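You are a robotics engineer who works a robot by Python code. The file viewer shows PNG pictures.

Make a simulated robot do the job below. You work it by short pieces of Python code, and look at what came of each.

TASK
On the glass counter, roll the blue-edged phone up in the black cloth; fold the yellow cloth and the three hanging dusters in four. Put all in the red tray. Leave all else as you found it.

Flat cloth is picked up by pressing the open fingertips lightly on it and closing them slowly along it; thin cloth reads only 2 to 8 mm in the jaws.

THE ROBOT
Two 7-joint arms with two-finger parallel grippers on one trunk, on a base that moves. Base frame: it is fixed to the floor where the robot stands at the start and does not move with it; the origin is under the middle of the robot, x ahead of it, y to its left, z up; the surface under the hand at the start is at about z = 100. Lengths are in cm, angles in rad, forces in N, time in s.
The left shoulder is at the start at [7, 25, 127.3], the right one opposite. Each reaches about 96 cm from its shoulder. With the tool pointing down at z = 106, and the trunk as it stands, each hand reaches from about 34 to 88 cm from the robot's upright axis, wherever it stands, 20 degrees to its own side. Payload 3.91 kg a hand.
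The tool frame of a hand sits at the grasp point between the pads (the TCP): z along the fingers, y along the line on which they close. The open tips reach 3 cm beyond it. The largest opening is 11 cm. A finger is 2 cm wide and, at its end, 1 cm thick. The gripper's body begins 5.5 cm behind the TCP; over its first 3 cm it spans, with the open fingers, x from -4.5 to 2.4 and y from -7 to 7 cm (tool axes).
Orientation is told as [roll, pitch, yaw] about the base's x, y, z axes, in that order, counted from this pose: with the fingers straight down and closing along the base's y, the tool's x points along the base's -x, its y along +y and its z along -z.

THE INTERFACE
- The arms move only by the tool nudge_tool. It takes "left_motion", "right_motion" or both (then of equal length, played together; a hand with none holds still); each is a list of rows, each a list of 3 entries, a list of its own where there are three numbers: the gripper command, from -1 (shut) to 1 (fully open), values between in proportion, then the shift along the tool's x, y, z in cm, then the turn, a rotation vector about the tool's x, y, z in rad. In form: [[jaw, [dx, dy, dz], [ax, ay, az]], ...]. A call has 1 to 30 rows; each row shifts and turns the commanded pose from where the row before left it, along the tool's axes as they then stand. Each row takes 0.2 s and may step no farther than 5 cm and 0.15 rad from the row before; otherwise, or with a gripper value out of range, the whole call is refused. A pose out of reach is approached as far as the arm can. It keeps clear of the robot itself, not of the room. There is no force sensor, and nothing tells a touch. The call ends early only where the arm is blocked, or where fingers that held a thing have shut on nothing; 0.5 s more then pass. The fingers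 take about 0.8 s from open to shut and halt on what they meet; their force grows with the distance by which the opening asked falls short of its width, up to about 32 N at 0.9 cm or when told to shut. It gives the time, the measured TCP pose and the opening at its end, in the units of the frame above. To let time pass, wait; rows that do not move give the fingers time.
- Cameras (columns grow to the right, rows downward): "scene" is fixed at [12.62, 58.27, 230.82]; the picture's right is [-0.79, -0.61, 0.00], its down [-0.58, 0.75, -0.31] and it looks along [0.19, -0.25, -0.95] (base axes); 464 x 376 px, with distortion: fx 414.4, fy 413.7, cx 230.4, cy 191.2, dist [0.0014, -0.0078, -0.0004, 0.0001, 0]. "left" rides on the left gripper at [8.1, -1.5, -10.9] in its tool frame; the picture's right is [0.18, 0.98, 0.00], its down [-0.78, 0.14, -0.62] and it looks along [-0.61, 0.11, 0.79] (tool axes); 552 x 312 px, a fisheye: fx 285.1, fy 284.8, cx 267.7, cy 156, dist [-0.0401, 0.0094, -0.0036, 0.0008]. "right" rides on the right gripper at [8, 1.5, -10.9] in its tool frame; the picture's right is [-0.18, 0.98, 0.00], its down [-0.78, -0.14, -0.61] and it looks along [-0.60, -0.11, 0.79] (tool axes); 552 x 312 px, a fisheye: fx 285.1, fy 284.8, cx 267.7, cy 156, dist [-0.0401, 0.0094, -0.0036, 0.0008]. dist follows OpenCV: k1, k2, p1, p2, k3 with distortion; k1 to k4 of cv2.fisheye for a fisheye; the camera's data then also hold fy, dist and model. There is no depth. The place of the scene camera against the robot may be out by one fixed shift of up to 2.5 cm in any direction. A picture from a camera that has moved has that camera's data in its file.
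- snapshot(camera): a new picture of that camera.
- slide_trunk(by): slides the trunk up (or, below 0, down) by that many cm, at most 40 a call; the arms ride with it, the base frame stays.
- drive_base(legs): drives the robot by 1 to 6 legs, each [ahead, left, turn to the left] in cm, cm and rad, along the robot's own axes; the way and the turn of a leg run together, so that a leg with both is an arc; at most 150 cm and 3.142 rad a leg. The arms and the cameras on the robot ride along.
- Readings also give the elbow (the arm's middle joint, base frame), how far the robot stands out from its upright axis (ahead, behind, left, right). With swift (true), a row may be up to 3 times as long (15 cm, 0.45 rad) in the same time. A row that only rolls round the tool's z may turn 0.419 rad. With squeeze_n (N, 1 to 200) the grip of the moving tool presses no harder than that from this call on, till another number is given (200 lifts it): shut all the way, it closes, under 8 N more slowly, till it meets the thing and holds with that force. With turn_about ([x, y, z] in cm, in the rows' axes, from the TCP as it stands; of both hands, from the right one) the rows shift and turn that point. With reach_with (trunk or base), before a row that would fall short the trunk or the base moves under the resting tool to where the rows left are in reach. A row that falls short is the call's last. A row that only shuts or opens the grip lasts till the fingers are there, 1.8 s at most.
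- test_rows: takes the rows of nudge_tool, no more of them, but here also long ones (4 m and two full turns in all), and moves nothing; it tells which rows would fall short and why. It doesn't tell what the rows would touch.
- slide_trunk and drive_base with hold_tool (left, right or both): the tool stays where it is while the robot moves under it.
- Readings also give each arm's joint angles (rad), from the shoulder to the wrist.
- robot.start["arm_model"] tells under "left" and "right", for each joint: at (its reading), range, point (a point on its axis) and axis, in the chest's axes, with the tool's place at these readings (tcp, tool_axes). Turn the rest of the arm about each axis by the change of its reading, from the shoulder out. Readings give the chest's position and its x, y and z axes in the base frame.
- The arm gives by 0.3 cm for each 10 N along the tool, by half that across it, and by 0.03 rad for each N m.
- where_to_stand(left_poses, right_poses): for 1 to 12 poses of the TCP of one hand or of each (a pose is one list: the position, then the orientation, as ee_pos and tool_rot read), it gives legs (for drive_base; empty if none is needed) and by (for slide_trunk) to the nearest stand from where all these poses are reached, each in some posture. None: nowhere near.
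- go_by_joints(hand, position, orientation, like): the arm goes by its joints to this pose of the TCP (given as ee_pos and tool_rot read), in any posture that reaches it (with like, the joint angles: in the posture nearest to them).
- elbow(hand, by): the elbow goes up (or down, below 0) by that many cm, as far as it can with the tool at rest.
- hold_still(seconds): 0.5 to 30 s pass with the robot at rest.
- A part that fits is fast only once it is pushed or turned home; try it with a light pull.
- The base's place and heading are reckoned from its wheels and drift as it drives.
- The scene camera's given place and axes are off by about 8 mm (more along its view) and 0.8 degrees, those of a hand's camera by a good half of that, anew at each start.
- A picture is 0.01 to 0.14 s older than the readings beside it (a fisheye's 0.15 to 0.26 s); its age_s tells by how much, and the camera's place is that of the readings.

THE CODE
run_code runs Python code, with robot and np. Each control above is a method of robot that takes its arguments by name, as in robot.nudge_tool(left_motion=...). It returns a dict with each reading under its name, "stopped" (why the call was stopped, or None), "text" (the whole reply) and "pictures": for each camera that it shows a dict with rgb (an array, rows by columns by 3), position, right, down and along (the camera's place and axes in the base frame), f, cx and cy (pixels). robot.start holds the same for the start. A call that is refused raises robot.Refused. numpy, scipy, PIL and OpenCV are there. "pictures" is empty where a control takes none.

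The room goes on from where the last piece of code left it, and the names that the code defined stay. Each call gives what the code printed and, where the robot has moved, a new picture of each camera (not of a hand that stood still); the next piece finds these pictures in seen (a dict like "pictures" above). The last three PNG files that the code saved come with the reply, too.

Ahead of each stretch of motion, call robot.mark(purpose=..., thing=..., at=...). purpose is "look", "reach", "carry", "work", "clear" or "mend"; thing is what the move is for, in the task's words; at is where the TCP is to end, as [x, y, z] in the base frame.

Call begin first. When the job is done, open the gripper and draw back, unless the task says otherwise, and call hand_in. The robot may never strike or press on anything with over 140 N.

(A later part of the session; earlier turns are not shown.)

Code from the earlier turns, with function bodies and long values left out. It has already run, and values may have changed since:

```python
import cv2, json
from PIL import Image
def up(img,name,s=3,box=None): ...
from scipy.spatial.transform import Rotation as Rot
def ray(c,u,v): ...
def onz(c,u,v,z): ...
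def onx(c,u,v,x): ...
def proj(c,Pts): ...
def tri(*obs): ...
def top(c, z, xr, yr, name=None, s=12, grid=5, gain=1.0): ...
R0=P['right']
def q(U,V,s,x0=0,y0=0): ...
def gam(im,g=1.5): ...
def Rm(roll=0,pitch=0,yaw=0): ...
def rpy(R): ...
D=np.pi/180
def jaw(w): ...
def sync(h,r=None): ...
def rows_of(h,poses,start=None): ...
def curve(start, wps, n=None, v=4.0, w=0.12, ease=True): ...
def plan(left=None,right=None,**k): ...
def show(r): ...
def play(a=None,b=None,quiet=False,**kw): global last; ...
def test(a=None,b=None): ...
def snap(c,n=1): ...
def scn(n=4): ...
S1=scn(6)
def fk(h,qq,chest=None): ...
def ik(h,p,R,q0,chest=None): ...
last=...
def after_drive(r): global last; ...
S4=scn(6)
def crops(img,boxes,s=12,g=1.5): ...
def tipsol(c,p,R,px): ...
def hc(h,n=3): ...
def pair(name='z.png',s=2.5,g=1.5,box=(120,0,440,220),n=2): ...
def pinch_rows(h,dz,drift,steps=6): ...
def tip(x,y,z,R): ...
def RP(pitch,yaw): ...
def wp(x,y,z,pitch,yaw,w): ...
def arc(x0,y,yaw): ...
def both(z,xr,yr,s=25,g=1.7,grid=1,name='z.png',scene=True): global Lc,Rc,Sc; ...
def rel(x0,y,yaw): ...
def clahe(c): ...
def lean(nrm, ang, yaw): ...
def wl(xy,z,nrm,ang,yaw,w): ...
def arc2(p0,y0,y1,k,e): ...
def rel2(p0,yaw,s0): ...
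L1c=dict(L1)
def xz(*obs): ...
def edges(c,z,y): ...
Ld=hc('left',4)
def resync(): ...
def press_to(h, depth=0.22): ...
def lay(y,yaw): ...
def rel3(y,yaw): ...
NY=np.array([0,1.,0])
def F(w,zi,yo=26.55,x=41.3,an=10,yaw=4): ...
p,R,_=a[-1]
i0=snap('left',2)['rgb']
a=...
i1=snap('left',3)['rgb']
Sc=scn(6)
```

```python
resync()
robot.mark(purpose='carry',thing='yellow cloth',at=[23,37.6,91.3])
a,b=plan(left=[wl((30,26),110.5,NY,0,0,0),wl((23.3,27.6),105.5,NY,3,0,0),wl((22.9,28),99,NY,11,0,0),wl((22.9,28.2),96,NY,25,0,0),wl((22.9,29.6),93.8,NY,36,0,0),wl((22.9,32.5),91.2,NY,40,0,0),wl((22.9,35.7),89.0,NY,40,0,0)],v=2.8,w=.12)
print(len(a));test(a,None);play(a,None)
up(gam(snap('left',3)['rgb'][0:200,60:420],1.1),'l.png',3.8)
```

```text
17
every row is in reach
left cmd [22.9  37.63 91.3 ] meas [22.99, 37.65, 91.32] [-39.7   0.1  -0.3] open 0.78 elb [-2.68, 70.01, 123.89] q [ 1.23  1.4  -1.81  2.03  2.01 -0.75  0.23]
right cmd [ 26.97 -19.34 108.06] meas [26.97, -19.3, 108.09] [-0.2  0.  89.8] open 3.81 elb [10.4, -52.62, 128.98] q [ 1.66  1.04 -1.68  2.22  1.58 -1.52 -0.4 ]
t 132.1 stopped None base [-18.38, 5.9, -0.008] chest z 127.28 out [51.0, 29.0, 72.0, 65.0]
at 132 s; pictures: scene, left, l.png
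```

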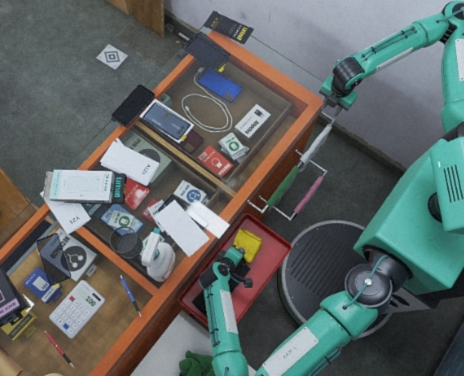

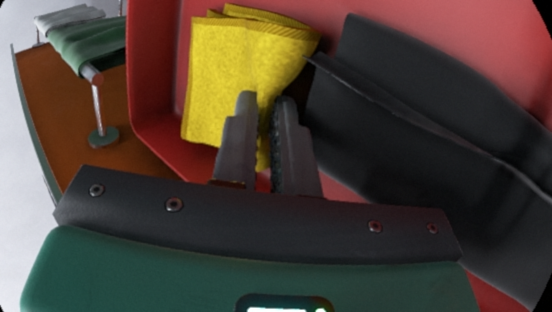

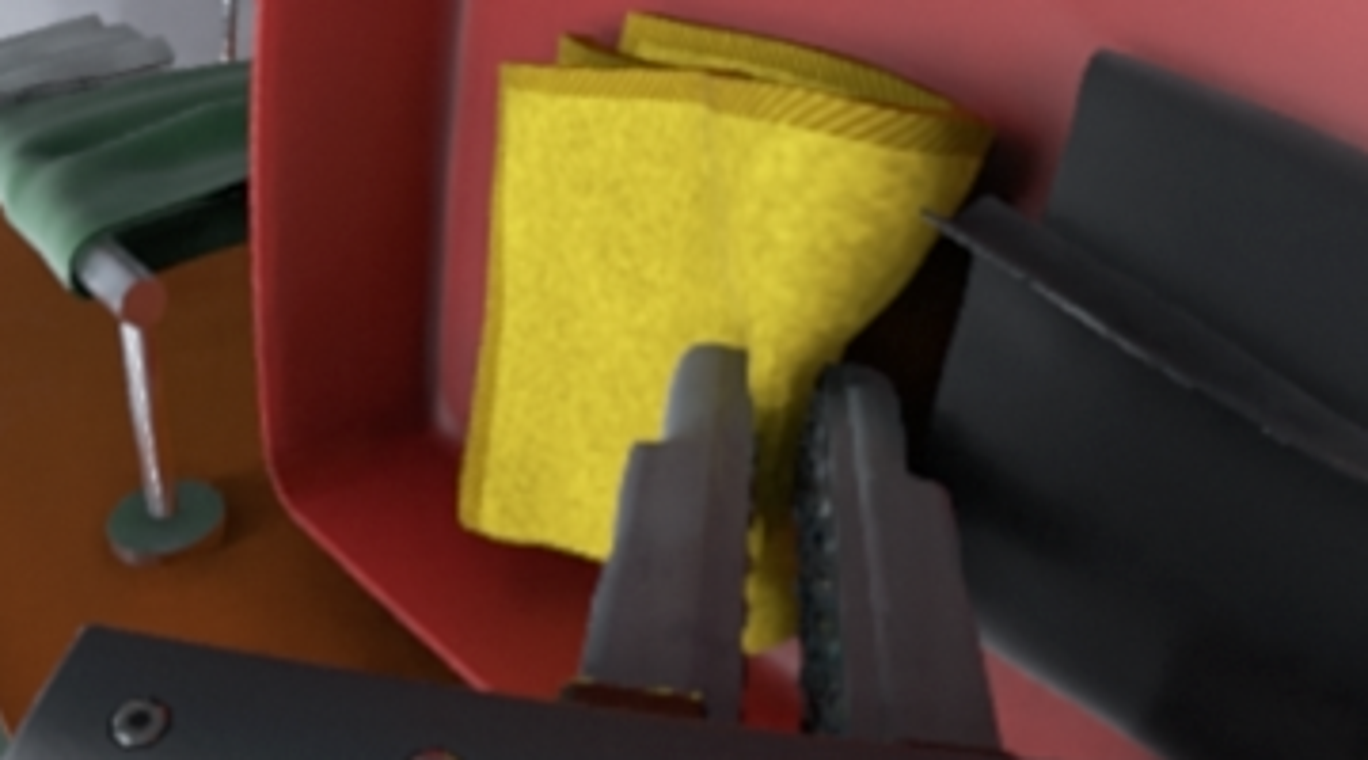

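```python
robot.mark(purpose='clear',thing='yellow cloth',at=[22.5,30,98])
a=[wl((22.9,35.8),89.3,NY,39,0,1.4),wl((22.9,36),89.7,NY,37,0,2.4),wl((22.9,36.6),90.8,NY,32,0,3.2),wl((22.9,36.8),92.4,NY,25,0,4)]
a+=curve(a[-1],[wl((22.3,30),95,NY,0,0,6)],w=.14)
play(a,None)
Lc=hc('left',4)
up(gam(Lc['rgb'][0:200,60:420],1.1),'l.png',3.8)
top(Lc,88,(14,32),(22,42),'z.png',s=40,grid=1)
```

```text
left cmd [22.3 30.  98. ] meas [22.44, 29.98, 98.03] [ 0.1 -0.1  0. ] open 6.08 elb [10.88, 64.4, 125.3] q [ 1.5   1.04 -1.83  2.32  1.32 -1.36  1.31]
right cmd [ 26.97 -19.34 108.06] meas [26.98, -19.35, 108.07] [-0.2  0.  89.8] open 3.81 elb [10.3, -52.6, 129.0] q [ 1.66  1.04 -1.67  2.22  1.58 -1.52 -0.39]
t 135.2 stopped None base [-18.38, 5.9, -0.008] chest z 127.23 out [51.0, 29.0, 66.0, 66.0]
at 135 s; pictures: scene, left, l.png, z.png
```

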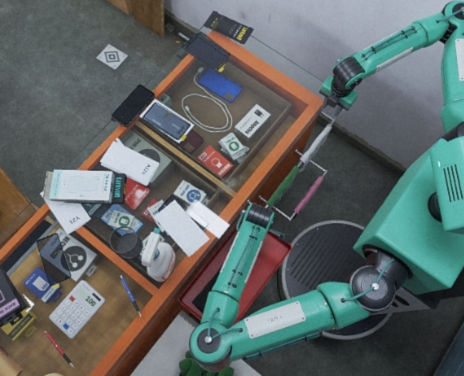

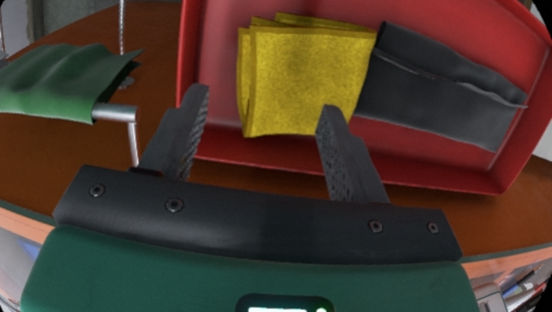

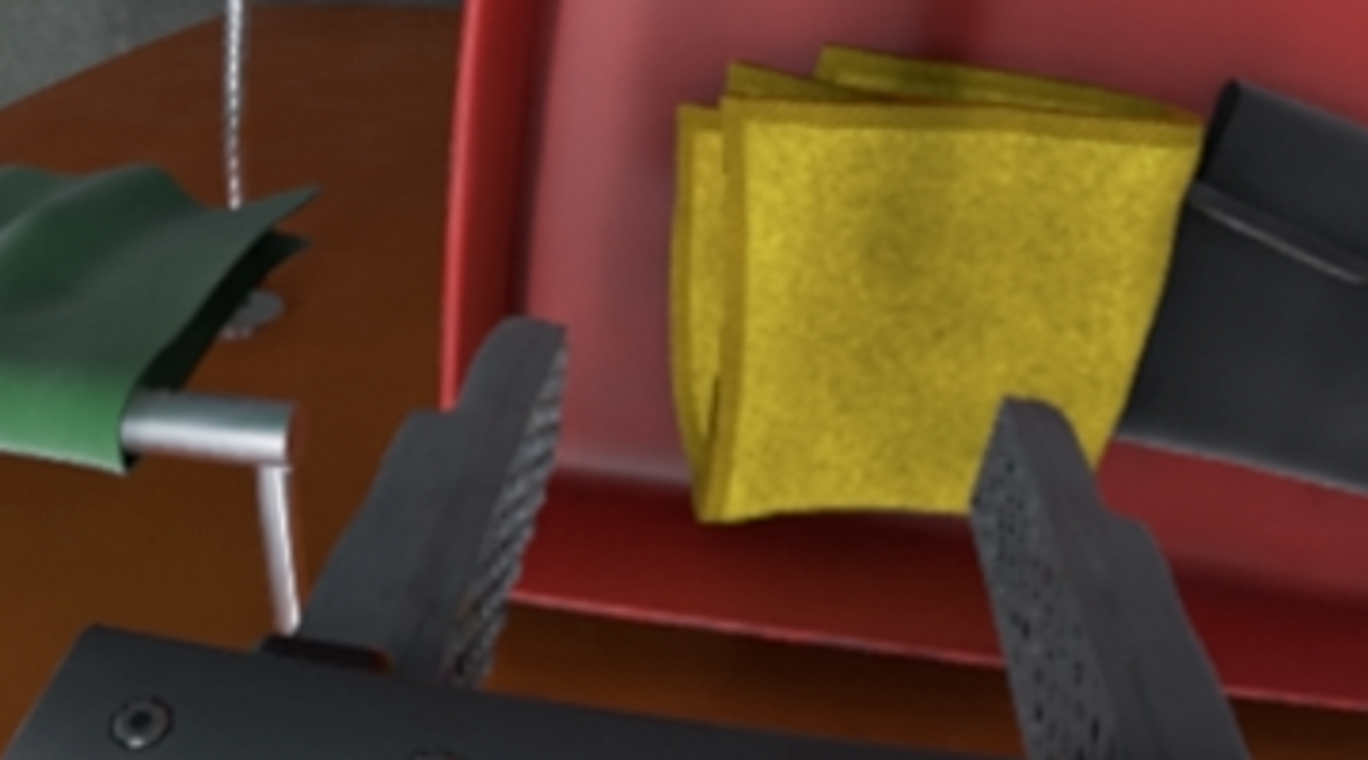

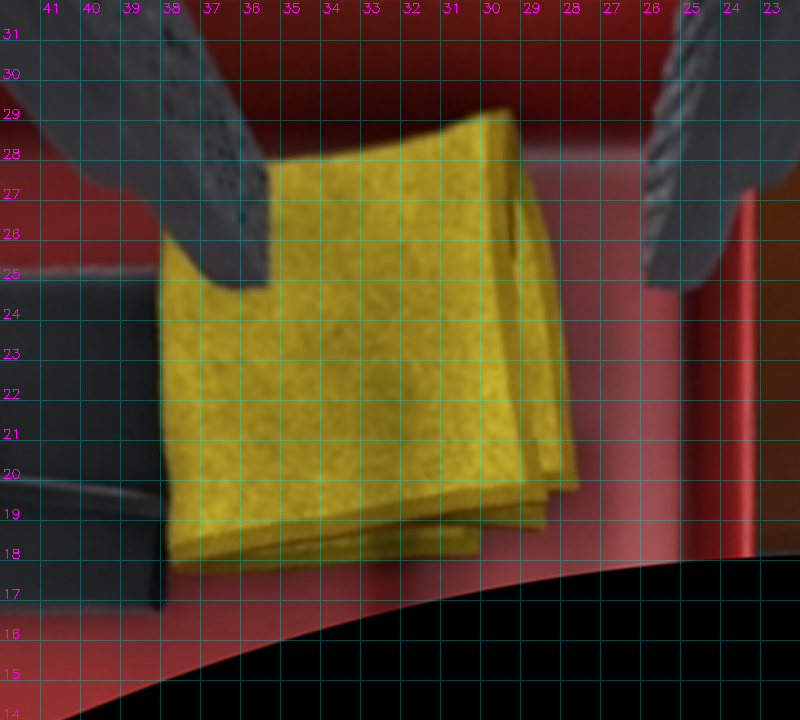

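```python
Le=Lc; Rc=hc('right',5)
print('rail L end',tri((Le,*q(290,432,3.8,60,0)),(L1c,*q(600,128,2.5)),(Ld,*q(722,325,2.5))))
print('green near corner',tri((Le,*q(318,188,3.8,60,0)),(L1c,*q(562,68,2.5))))
print('green top L',tri((Le,*q(122,440,3.8,60,0)),(L1c,*q(541,125,2.5)),(Ld,*q(710,388,2.5))))
print('rail R end',tri((Rc,*q(680,27,2.5)),(L1c,*q(25,116,2.5)),(S1,*q(1003,360,3))))
print('white top R',tri((Rc,*q(700,108,2.5)),(L1c,*q(45,113,2.5)),(S1,*q(992,375,3))))
print('low rail R end',tri((Rc,*q(838,135,2.5)),(S4,*q(981,514,3))))
print('low rail L end',tri((Rc,*q(855,434,2.5)),(S4,*q(871,658,3)),(Ld,*q(555,283,2.5))))
print('pink R top',tri((Rc,*q(845,188,2.5)),(S4,*q(963,533,3))))
print('pink L top',tri((Rc,*q(853,403,2.5)),(S4,*q(888,637,3)),(Ld,*q(549,326,2.5))))
def side(c,x,yr,zr,s=25,g=1.3):
    ys=np.arange(yr[1],yr[0],-1/s);zs=np.arange(zr[1],zr[0],-1/s);Y,Z=np.meshgrid(ys,zs)
    uv=proj(c,np.stack([np.full(Y.size,x),Y.ravel(),Z.ravel()],1)).astype(np.float32)
    im=gam(cv2.remap(c['rgb'],uv[:,0].reshape(Y.shape),uv[:,1].reshape(Y.shape),cv2.INTER_CUBIC),g).copy()
    for z in range(int(zr[0])+1,int(zr[1]),2): cv2.putText(im,str(z),(0,int((zr[1]-z)*s)+4),0,.45,(0,255,255),1)
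    for y in range(int(yr[0])+1,int(yr[1]),2): cv2.putText(im,str(y),(int((yr[1]-y)*s)-5,12),0,.45,(0,255,255),1)
    return im
Image.fromarray(np.vstack([side(c,24,(-26,24),(76,98)) for c in (Le,L1c)])).save('z.png')
up(gam(Le['rgb'][0:140,0:190],1.4),'l.png',7)
up(gam(Rc['rgb'][0:200,220:380],1.2),'r.png',6)
```

```text
rail L end (array([24.98, 21.59, 93.22]), [0.15, 0.07, 0.08])
green near corner (array([24.35, 17.63, 81.8 ]), [0.04, 0.04])
green top L (array([25.17, 18.3 , 93.61]), [0.14, 0.11, 0.1])
rail R end (array([ 24.89, -23.81,  93.88]), [0.22, 0.05, 0.27])
white top R (array([ 24.73, -20.81,  94.28]), [0.22, 0.14, 0.3])
low rail R end (array([ 16.45, -13.  ,  76.61]), [0.31, 0.31])
low rail L end (array([16.46, 12.33, 76.59]), [0.24, 0.37, 0.26])
pink R top (array([16.58, -9.28, 76.82]), [0.05, 0.05])
pink L top (array([16.44,  8.82, 76.71]), [0.41, 0.47, 0.3])
at 135 s; pictures: z.png, l.png, r.png
```

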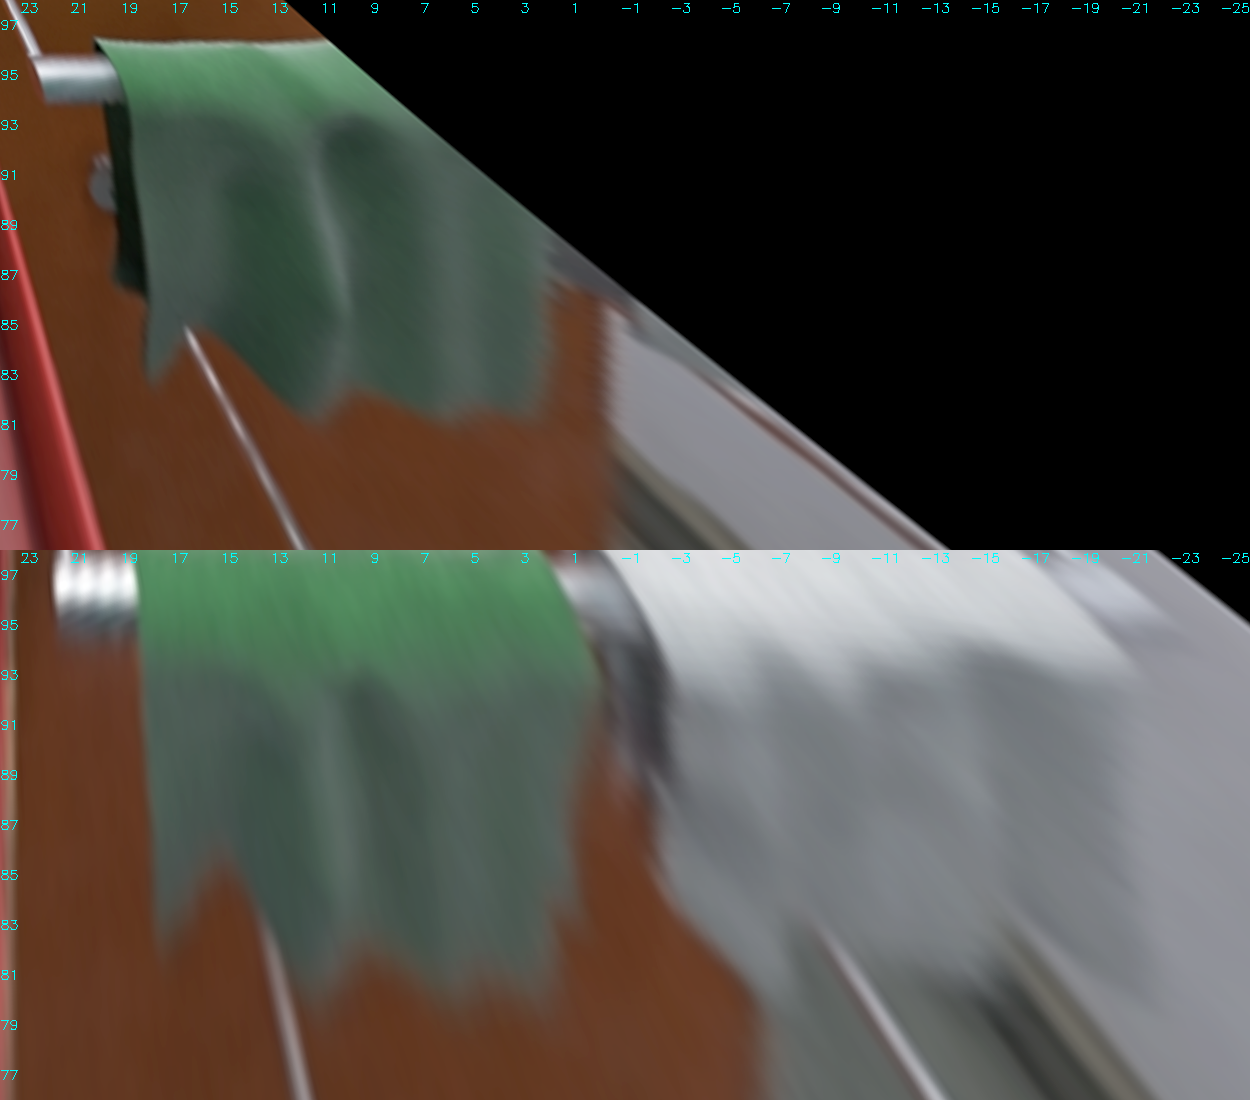

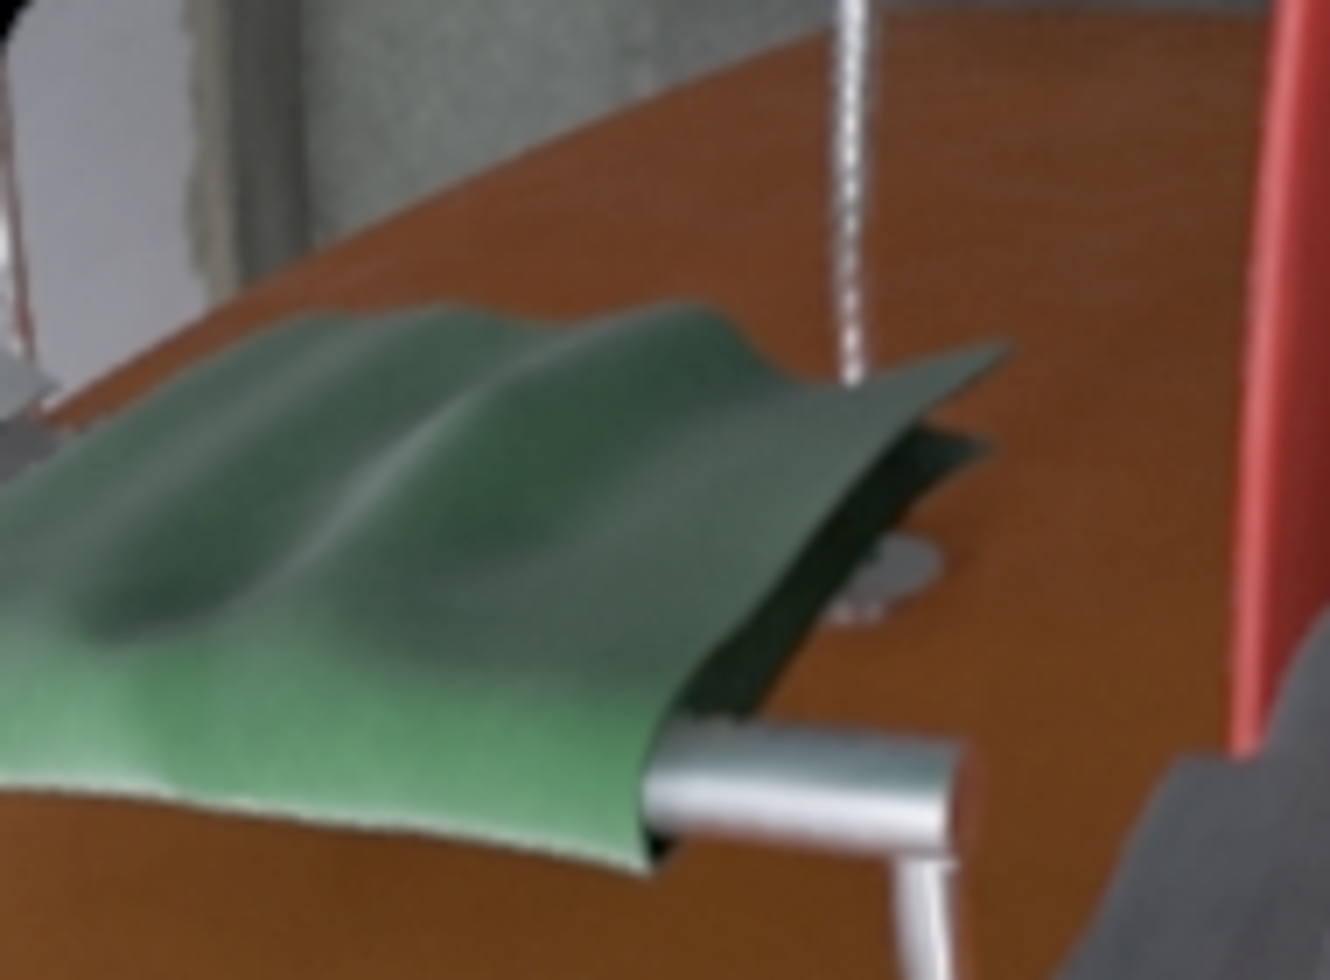

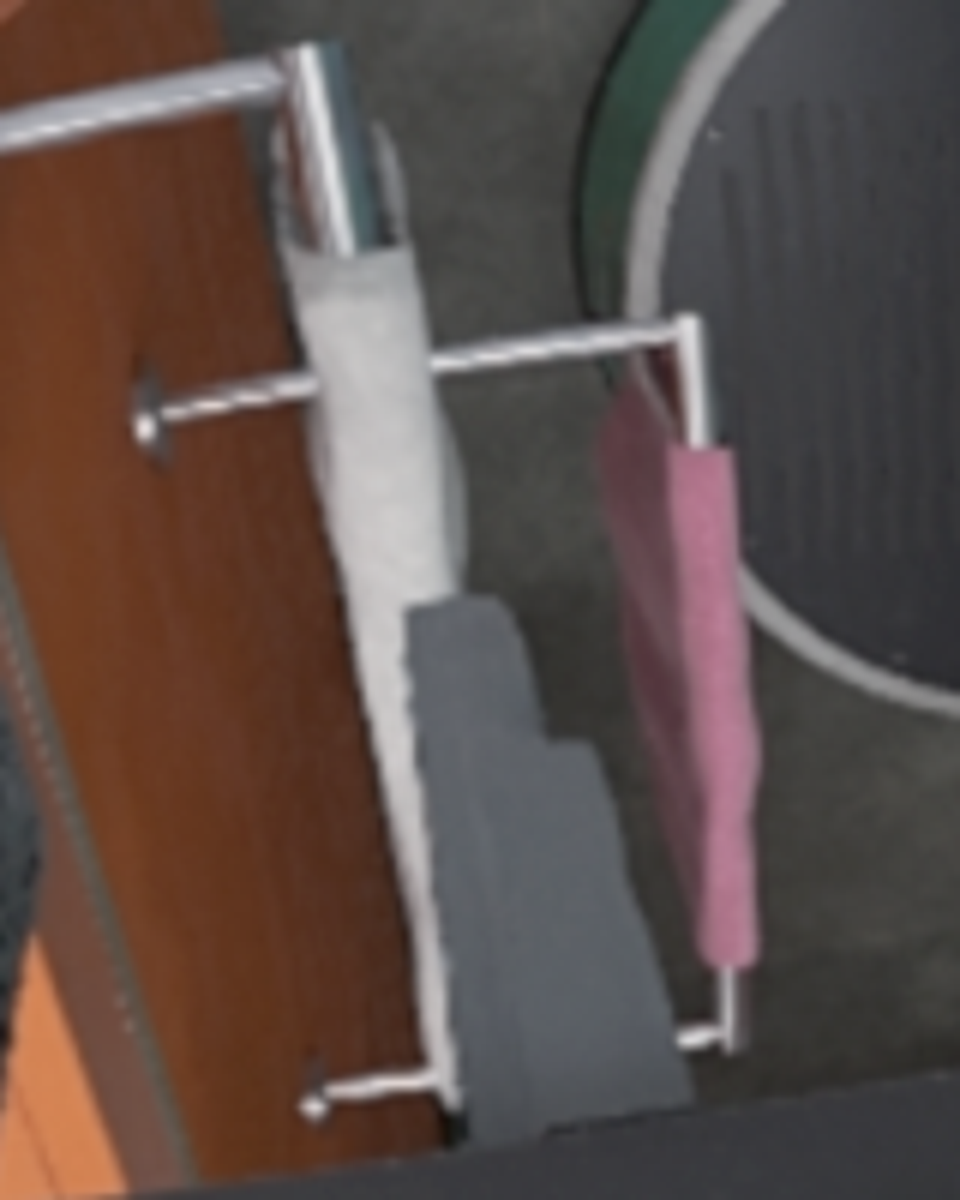

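```python
resync()
robot.mark(purpose='reach',thing='white duster',at=[24.5,-18.8,95.8])
NX=np.array([1.,0,0])
a,b=plan(left=[wl((22.5,25),100.5,-NX,0,-15,5),wl((23.5,8),102.5,-NX,5,-65,4),wl((24.9,-4.9),97.5,-NX,8,-90,3.4)],right=[wl((24.9,-18.8),97.5,-NX,8,90,3.4)],v=4,w=.14)
test(a,b);play(a,b)
Lc=hc('left',4);Rc=hc('right',4)
Image.fromarray(np.hstack([top(Lc,93.8,(18,32),(-12,4),None,s=45,grid=1),top(Rc,93.8,(18,32),(-26,-10),None,s=45,grid=1)])).save('z.png')
pair('l.png',g=1.2,box=(130,0,410,200),s=2.8)
```

```text
every row is in reach
left cmd [ 24.48  -4.9  100.47] meas [24.38, -4.99, 100.45] [  8.2   0.  -90.2] open 3.48 elb [28.93, 30.51, 127.31] q [ 1.58  0.04 -1.79  1.87  1.37 -1.4   0.29]
right cmd [ 24.48 -18.8  100.47] meas [24.5, -18.76, 100.43] [-8.1  0.  89.7] open 3.51 elb [9.49, -53.2, 125.6] q [ 1.5   1.06 -1.76  2.34  1.23 -1.38 -0.25]
t 138.4 stopped None base [-18.38, 5.9, -0.008] chest z 127.31 out [54.0, 29.0, 32.0, 66.0]
at 138 s; pictures: scene, right, left, z.png, l.png
```

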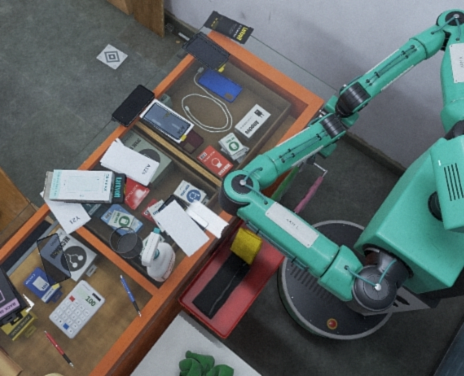

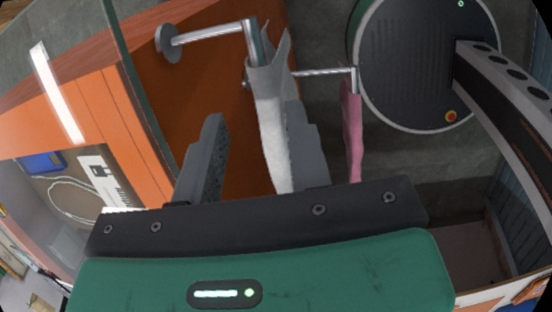

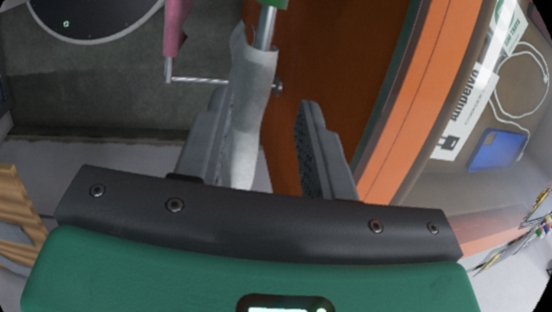

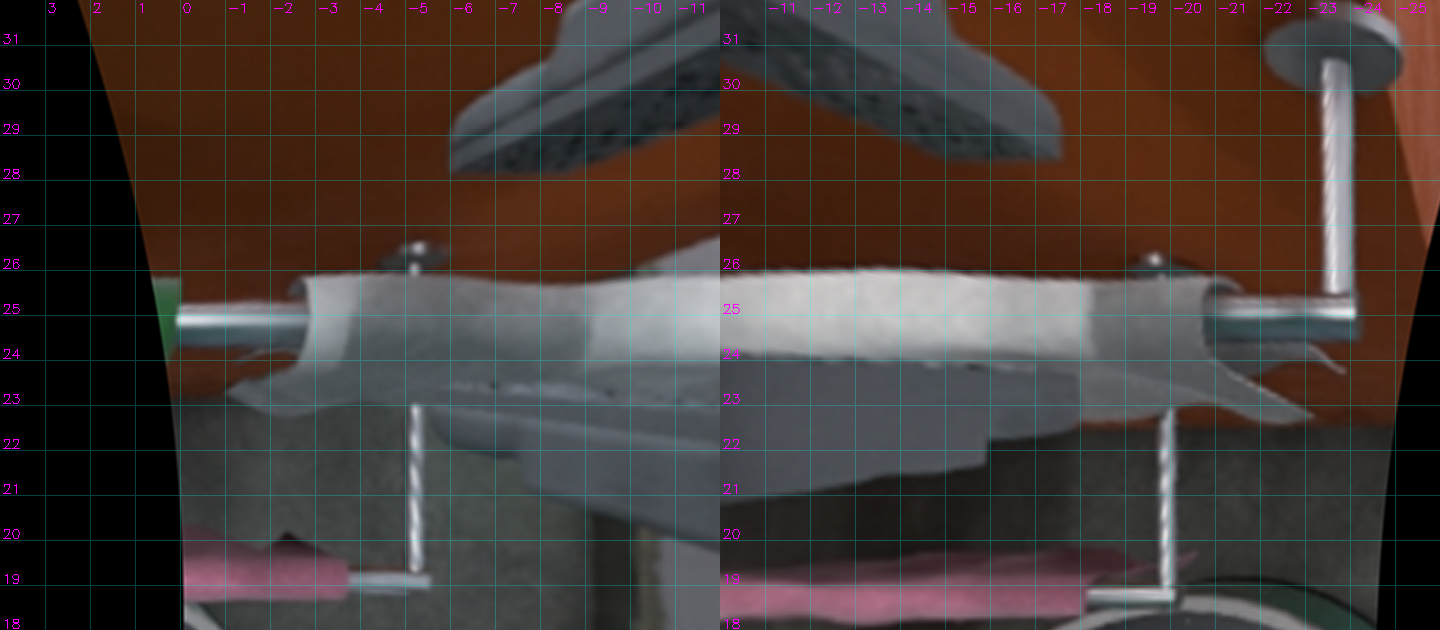

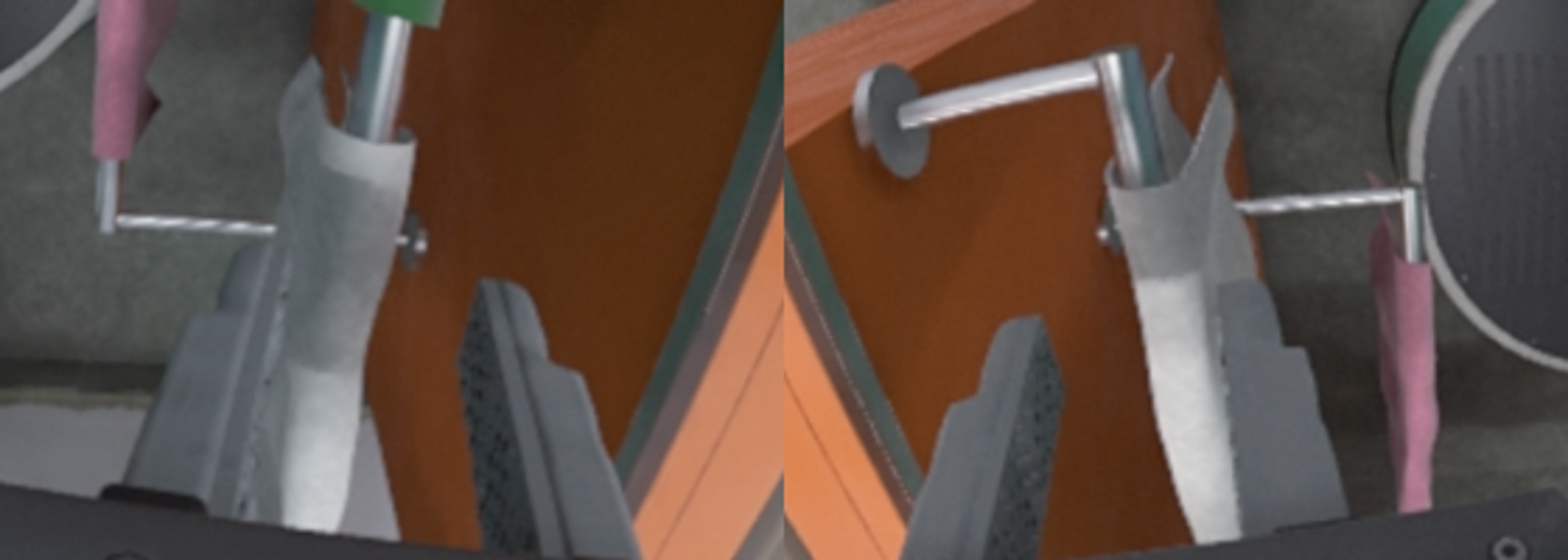

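```python
Rold=dict(R0)
resync()
zr=93.45
robot.mark(purpose='reach',thing='white duster',at=[24.5,-18.7,95.8])
a,b=plan(left=[wl((24.8,-4.8),zr-.6,-NX,7,-90,3.4)],right=[wl((24.9,-18.7),zr-.6,-NX,7,90,3.4)],n=4)
play(a,b,quiet=True)
a=[wl((24.8,-4.8),zr-.6,-NX,7,-90,w) for w in (2.6,1.9,0)];b=[wl((24.9,-18.7),zr-.6,-NX,7,90,w) for w in (2.6,1.9,0)]
play(a,b,squeeze_n=8)
pair('l.png',g=1.2,box=(130,0,410,200),s=2.8)
Rc=hc('right',3);top(Rc,93.45,(18,32),(-26,-10),'z.png',s=45,grid=1)
```

```text
left cmd [24.43 -4.8  95.83] meas [24.61, -4.69, 95.83] [  6.9   0.  -90.2] open 1.46 elb [28.8, 30.58, 124.29] q [ 1.51  0.04 -1.84  1.84  1.31 -1.35  0.28]
right cmd [ 24.53 -18.7   95.83] meas [24.75, -18.76, 95.82] [-7.3  0.  90.2] open 1.46 elb [10.2, -52.59, 123.82] q [ 1.44  1.04 -1.82  2.29  1.14 -1.31 -0.25]
t 142.5 stopped None base [-18.36, 5.9, -0.008] chest z 127.27 out [54.0, 29.0, 32.0, 66.0]
at 143 s; pictures: scene, right, left, l.png, z.png
```

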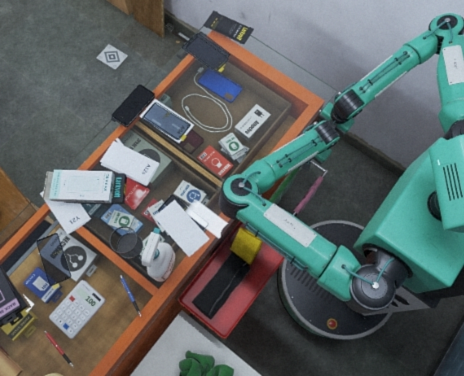

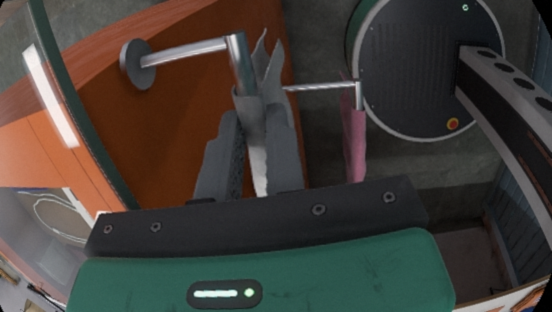

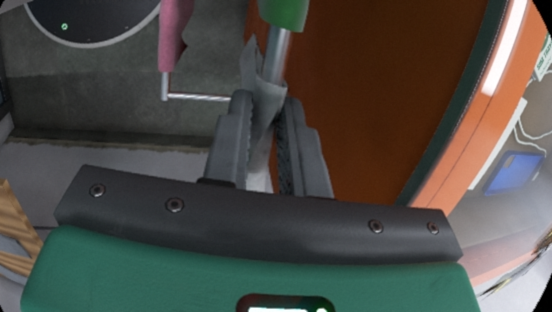

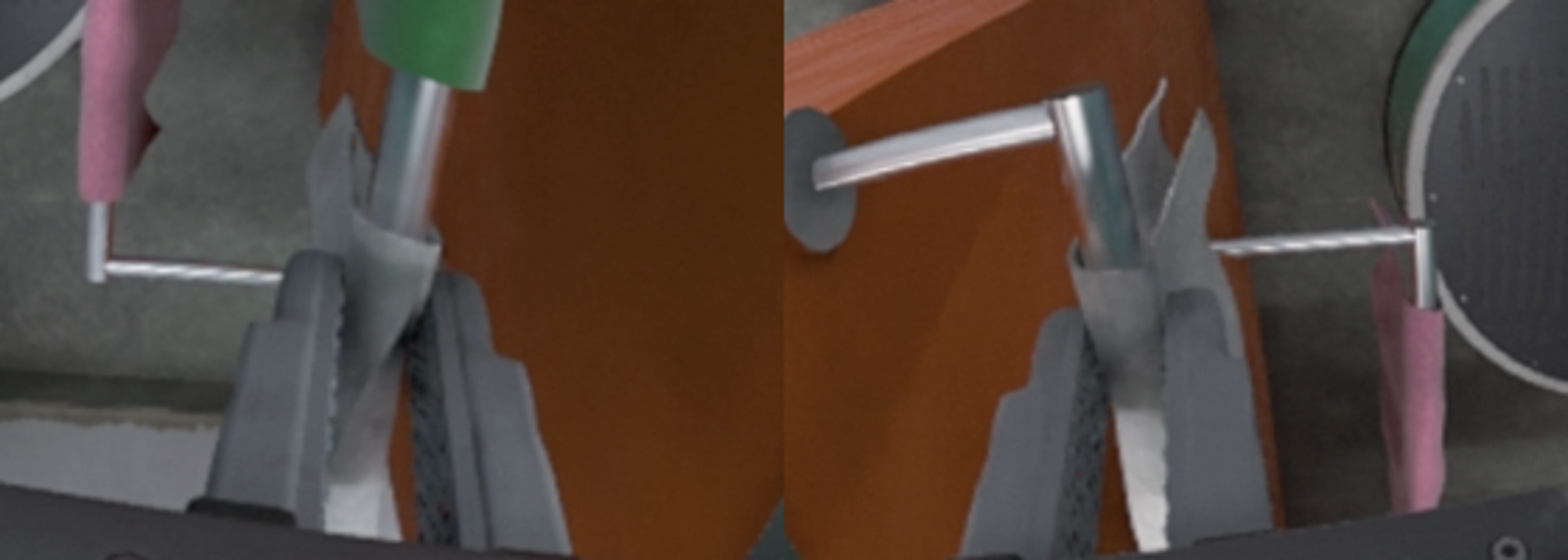

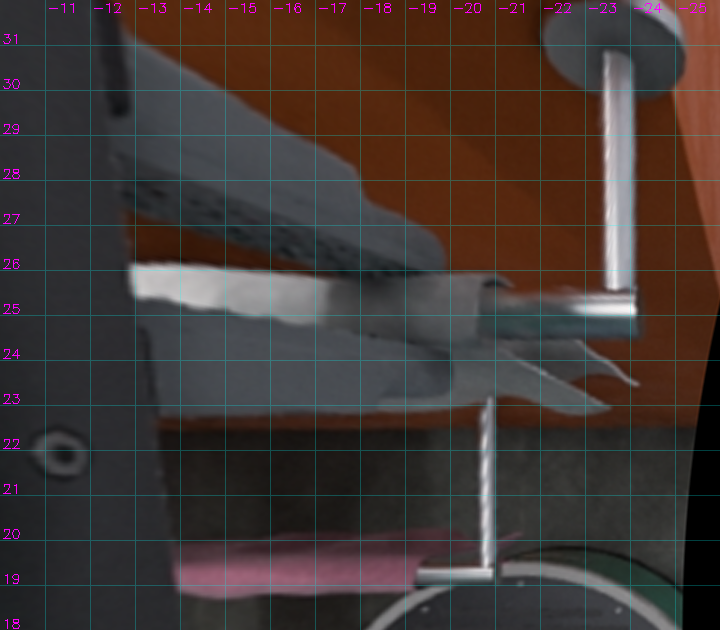

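```python
robot.mark(purpose='work',thing='white duster',at=[24.8,-18.7,98.2])
zs=[zr-.3,zr,zr+.3,zr+.6,zr+.9,zr+1.2,zr+1.5,zr+1.8]
a=[wl((25.0,-4.75),z,-NX,7,-90,0) for z in zs];b=[wl((25.1,-18.75),z,-NX,7,90,0) for z in zs]
play(a,b,squeeze_n=8)
pair('l.png',g=1.2,box=(130,0,410,200),s=2.8)
```

```text
left cmd [24.63 -4.75 98.23] meas [24.69, -4.74, 98.27] [  7.2   0.  -90.2] open 0.27 elb [28.91, 30.79, 126.0] q [ 1.55  0.05 -1.82  1.85  1.35 -1.37  0.28]
right cmd [ 24.73 -18.75  98.23] meas [24.83, -18.83, 98.2] [-6.9 -0.2 89.9] open 0.27 elb [9.9, -52.88, 124.82] q [ 1.47  1.05 -1.79  2.31  1.21 -1.35 -0.26]
t 144.9 stopped None base [-18.38, 5.9, -0.008] chest z 127.26 out [54.0, 29.0, 32.0, 66.0]
at 147 s; pictures: scene, right, left, l.png
```

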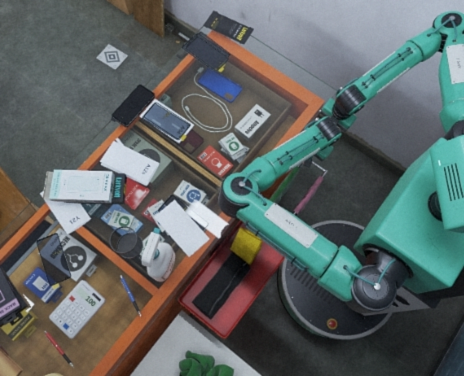

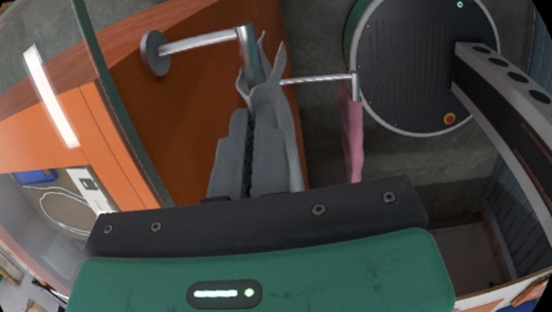

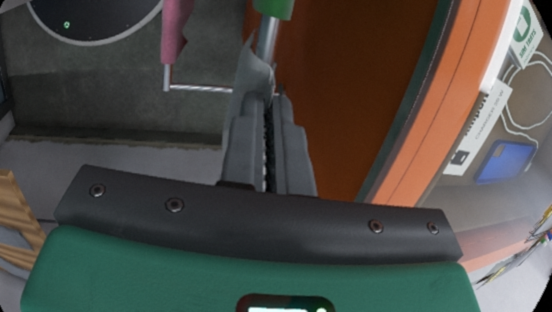

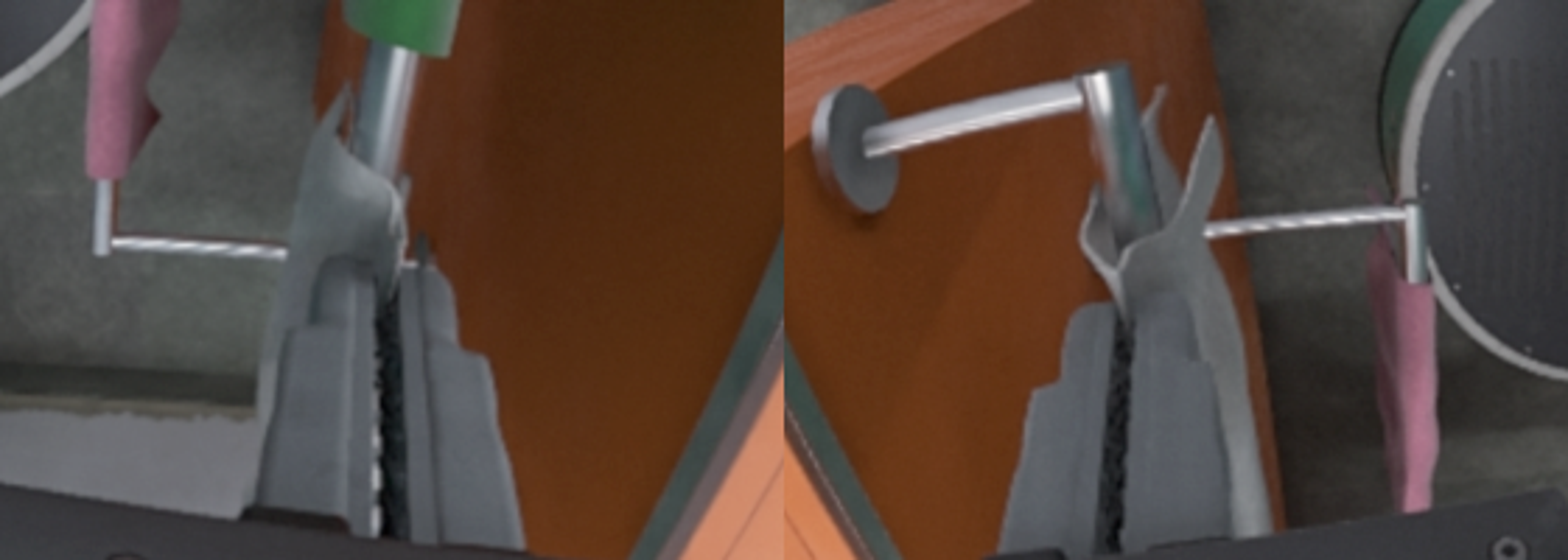

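```python
def pairR(c,ang,sp,z,ld,ln,tilt,w):
    # two hands on a ridge through c; ang: turn of the pair (0 = ridge along y); ld: +1 lean ahead, -1 back; tilt: outward
    Q=Rot.from_euler('z',ang*D).as_matrix(); out=[]
    for s in (1,-1):
        R=Q@Rot.from_euler('y',ld*ln*D).as_matrix()@Rot.from_euler('x',-s*tilt*D).as_matrix()@Rm(yaw=-s*90*D)
        t=np.array([c[0],c[1],z])+Q@np.array([0,s*sp/2,0]); out.append((t-3*R[:,2],R,w))
    return out
qL=np.array(last['left_joint angles']);qR=np.array(last['right_joint angles'])
cases={'tray end -x':pairR((13,31.5),0,8.7,89.3,-1,28,10,0),'tray start':pairR((21,31.5),0,8.7,99,-1,10,10,0),'tray end +x':pairR((19,32),0,8.7,89.3,1,20,10,0),
 'lay1 +45':pairR((46,12),45,14,102,1,32,0,0),'lay1 -45':pairR((46,5),-45,14,102,1,32,0,0),'pinch2 -45':pairR((43,9),-45,8.7,100.5,1,0,10,4),'pinch2 +45':pairR((43,9),45,8.7,100.5,1,0,10,4),'pink':pairR((16.4,0),0,14,75.8,-1,0,0,3),'green':pairR((25,9),0,14,92.8,-1,7,0,3)}
for ch in ([-18,6,127.3],[-18,16,135],[-21,16,135]):
    print(ch)
    for k,(l,r) in cases.items():
        x,e=ik('left',l[0],l[1],qL,ch);y,f=ik('right',r[0],r[1],qR,ch)
        print(' %-12s'%k,x.round(1),round(e,1),fk('left',x,ch)[2][3].round(0),y.round(1),round(f,1),fk('right',y,ch)[2][3].round(0))
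```

```text
[-18, 6, 127.3]
 tray end -x  [ 1.2  1.5 -2.2  2.5  0.2 -0.8 -0.1] 2.4 [ -8.  71. 125.] [ 1.3 -0.3 -1.9  1.9  0.7 -1.6  0.7] 0.0 [ 25.  -6. 116.]
 tray start   [ 1.6  1.4 -1.8  2.4  1.3 -1.2 -0.5] 0.0 [ -3.  70. 127.] [ 1.5 -0.1 -1.7  1.8  1.3 -1.4  0.4] 0.0 [ 28. -12. 124.]
 tray end +x  [ 1.4  1.2 -1.9  2.1  1.7 -1.3 -0.7] 0.0 [  6.  67. 124.] [ 1.4 -0.1 -1.8  1.5  1.7 -1.2 -0. ] 0.0 [ 27. -12. 119.]
 lay1 +45     [ 1.6  0.6 -1.8  1.4  2.2 -1.4 -0.1] 0.0 [ 23.  51. 128.] [ 1.5 -0.4 -1.8  0.1  1.6 -2.  -1.9] 1.5 [ 25.  -2. 124.]
 lay1 -45     [ 1.5 -0.2 -1.8  0.3  1.6 -2.  -1.8] 0.0 [ 27.  19. 125.] [ 1.5  0.5 -1.7  1.4  2.2 -1.4  0. ] 0.0 [ 25. -36. 126.]
 pinch2 -45   [ 1.6  0.4 -1.8  1.4  1.8 -1.4 -1.4] 0.0 [ 27.  44. 129.] [ 1.6  0.4 -1.7  1.7  1.5 -1.3  0.6] 0.0 [ 26. -32. 127.]
 pinch2 +45   [ 1.6  0.5 -1.8  1.8  1.5 -1.2  0.5] 0.0 [ 24.  49. 129.] [ 1.6  0.2 -1.7  1.3  1.8 -1.4 -1.4] 0.0 [ 28. -27. 127.]
 pink         [ 1.2  0.2 -2.1  1.9  1.  -1.1  0.3] 0.0 [ 25.  39. 114.] [ 1.1  0.6 -2.   2.1  0.9 -1.2  0.1] 0.0 [ 19. -41. 113.]
 green        [ 1.5  0.6 -1.9  2.2  1.2 -1.3  0.1] 0.0 [ 23.  52. 125.] [ 1.4  0.4 -1.8  2.1  1.2 -1.4  0.2] 0.0 [ 25. -34. 122.]
[-18, 16, 135]
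 tray end -x  [ 1.1  1.  -2.3  2.4 -0.  -1.2  0.4] 0.0 [ 10.  73. 123.] [ 1.1 -0.  -2.1  2.   0.4 -1.6  0.7] 0.0 [ 24.  -6. 117.]
 tray start   [ 1.4  1.  -2.   2.4  1.  -1.1 -0.1] 0.0 [ 10.  74. 131.] [ 1.4  0.1 -1.8  2.   1.1 -1.3  0.4] 0.0 [ 28. -12. 127.]
 tray end +x  [ 1.3  0.9 -2.   2.   1.6 -1.1 -0.5] 0.0 [ 15.  70. 128.] [ 1.3  0.1 -1.9  1.6  1.6 -1.1 -0.1] 0.0 [ 26. -11. 122.]
 lay1 +45     [ 1.5  0.3 -1.8  1.3  2.2 -1.2 -0. ] 0.0 [ 27.  52. 132.] [ 1.4 -0.1 -1.8  0.4  1.6 -1.9 -1.8] 0.0 [ 28.  -2. 129.]
 lay1 -45     [ 1.4 -0.4 -1.6  0.2  1.4 -1.9 -1.8] 4.4 [ 24.  24. 128.] [ 1.5  0.6 -1.8  1.4  2.1 -1.4 -0.2] 0.0 [ 22. -31. 131.]
 pinch2 -45   [ 1.5  0.1 -1.8  1.1  1.8 -1.3 -1.4] 0.0 [ 28.  44. 132.] [ 1.5  0.6 -1.8  1.8  1.4 -1.2  0.4] 0.0 [ 23. -30. 131.]
 pinch2 +45   [ 1.5  0.2 -1.8  1.6  1.4 -1.1  0.6] 0.0 [ 28.  49. 133.] [ 1.5  0.4 -1.8  1.3  1.7 -1.3 -1.5] 0.0 [ 25. -24. 131.]
 pink         [ 1.1 -0.  -2.1  1.6  1.1 -1.1  0.3] 0.0 [ 24.  38. 117.] [ 1.   0.8 -2.1  2.   0.8 -1.  -0.1] 0.0 [ 13. -37. 120.]
 green        [ 1.4  0.3 -2.   1.9  1.1 -1.2  0.2] 0.0 [ 27.  50. 128.] [ 1.3  0.7 -1.9  2.1  1.  -1.3  0. ] 0.0 [ 19. -33. 126.]
[-21, 16, 135]
 tray end -x  [ 1.2  1.  -2.2  2.4  0.  -1.1  0.4] 0.0 [  7.  73. 124.] [ 1.1  0.  -2.1  2.   0.5 -1.5  0.6] 0.0 [ 21.  -7. 117.]
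 tray start   [ 1.5  1.  -1.9  2.3  1.1 -1.1 -0.2] 0.0 [  8.  74. 132.] [ 1.4  0.1 -1.8  1.9  1.1 -1.3  0.3] 0.0 [ 25. -12. 128.]
 tray end +x  [ 1.3  0.8 -2.   1.9  1.6 -1.1 -0.6] 0.0 [ 13.  69. 128.] [ 1.3  0.1 -1.9  1.5  1.7 -1.1 -0.2] 0.0 [ 24. -11. 122.]
 lay1 +45     [ 1.5  0.3 -1.8  1.1  2.2 -1.3 -0.1] 0.0 [ 24.  50. 131.] [ 1.4 -0.3 -1.8  0.1  1.5 -1.9 -2. ] 1.5 [ 23.   3. 128.]
 lay1 -45     [ 1.4 -0.4 -1.6  0.2  1.4 -1.8 -1.8] 6.5 [ 21.  24. 129.] [ 1.5  0.6 -1.8  1.2  2.1 -1.4 -0.2] 0.0 [ 20. -29. 131.]
 pinch2 -45   [ 1.5  0.1 -1.8  1.   1.8 -1.3 -1.5] 0.0 [ 25.  42. 132.] [ 1.5  0.6 -1.8  1.7  1.4 -1.2  0.4] 0.0 [ 20. -28. 131.]
 pinch2 +45   [ 1.5  0.2 -1.8  1.5  1.5 -1.1  0.5] 0.0 [ 25.  48. 133.] [ 1.5  0.4 -1.8  1.2  1.7 -1.3 -1.6] 0.0 [ 23. -22. 131.]
 pink         [ 1.1 -0.  -2.1  1.5  1.1 -1.1  0.2] 0.0 [ 21.  38. 117.] [ 1.1  0.8 -2.1  1.9  0.8 -1.  -0.1] 0.0 [ 11. -36. 120.]
 green        [ 1.4  0.3 -2.   1.9  1.2 -1.2  0.1] 0.0 [ 24.  50. 128.] [ 1.3  0.7 -1.9  2.1  1.  -1.2 -0.1] 0.0 [ 17. -33. 127.]
at 147 s; pictures: none, as the robot has not moved
```

```python
def two(lst,**k):
    return plan(left=[x[0] for x in lst],right=[x[1] for x in lst],**k)
def along(C,ang,s): return np.array(C)+s*np.array([np.cos(ang*D),np.sin(ang*D)])
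C1=(42.7,-2.5);sp=14.05
robot.mark(purpose='carry',thing='white duster',at=[41.5,-13.5,115.5])
a,b=two([pairR((25.05,-11.75),0,sp,99,-1,6,0,0),pairR((25.2,-11.75),0,sp,107,-1,2,0,0),pairR((28,-11.5),15,sp,112.3,1,0,0,0),pairR(along(C1,45,-9),45,sp,112.7,1,4,0,0)],v=3.2)
test(a,b);play(a,b,squeeze_n=20)
pair('l.png',g=1.2,box=(130,0,410,200),s=2.8)
```

```text
every row is in reach
left cmd [ 31.52  -3.75 115.69] meas [31.55, -3.67, 115.73] [ -3.9   0.  -45.2] open 0.27 elb [28.29, 34.19, 134.01] q [ 1.74  0.14 -1.56  1.66  1.78 -1.54  0.74]
right cmd [ 41.45 -13.68 115.69] meas [41.42, -13.79, 115.72] [ 3.80e+00 -1.00e-01  1.35e+02] open 0.24 elb [20.41, -42.91, 132.09] q [ 1.72  0.68 -1.58  1.69  1.71 -1.7  -1.35]
t 149.6 stopped None base [-18.38, 5.9, -0.008] chest z 127.26 out [67.0, 29.0, 34.0, 56.0]
at 150 s; pictures: scene, right, left, l.png
```

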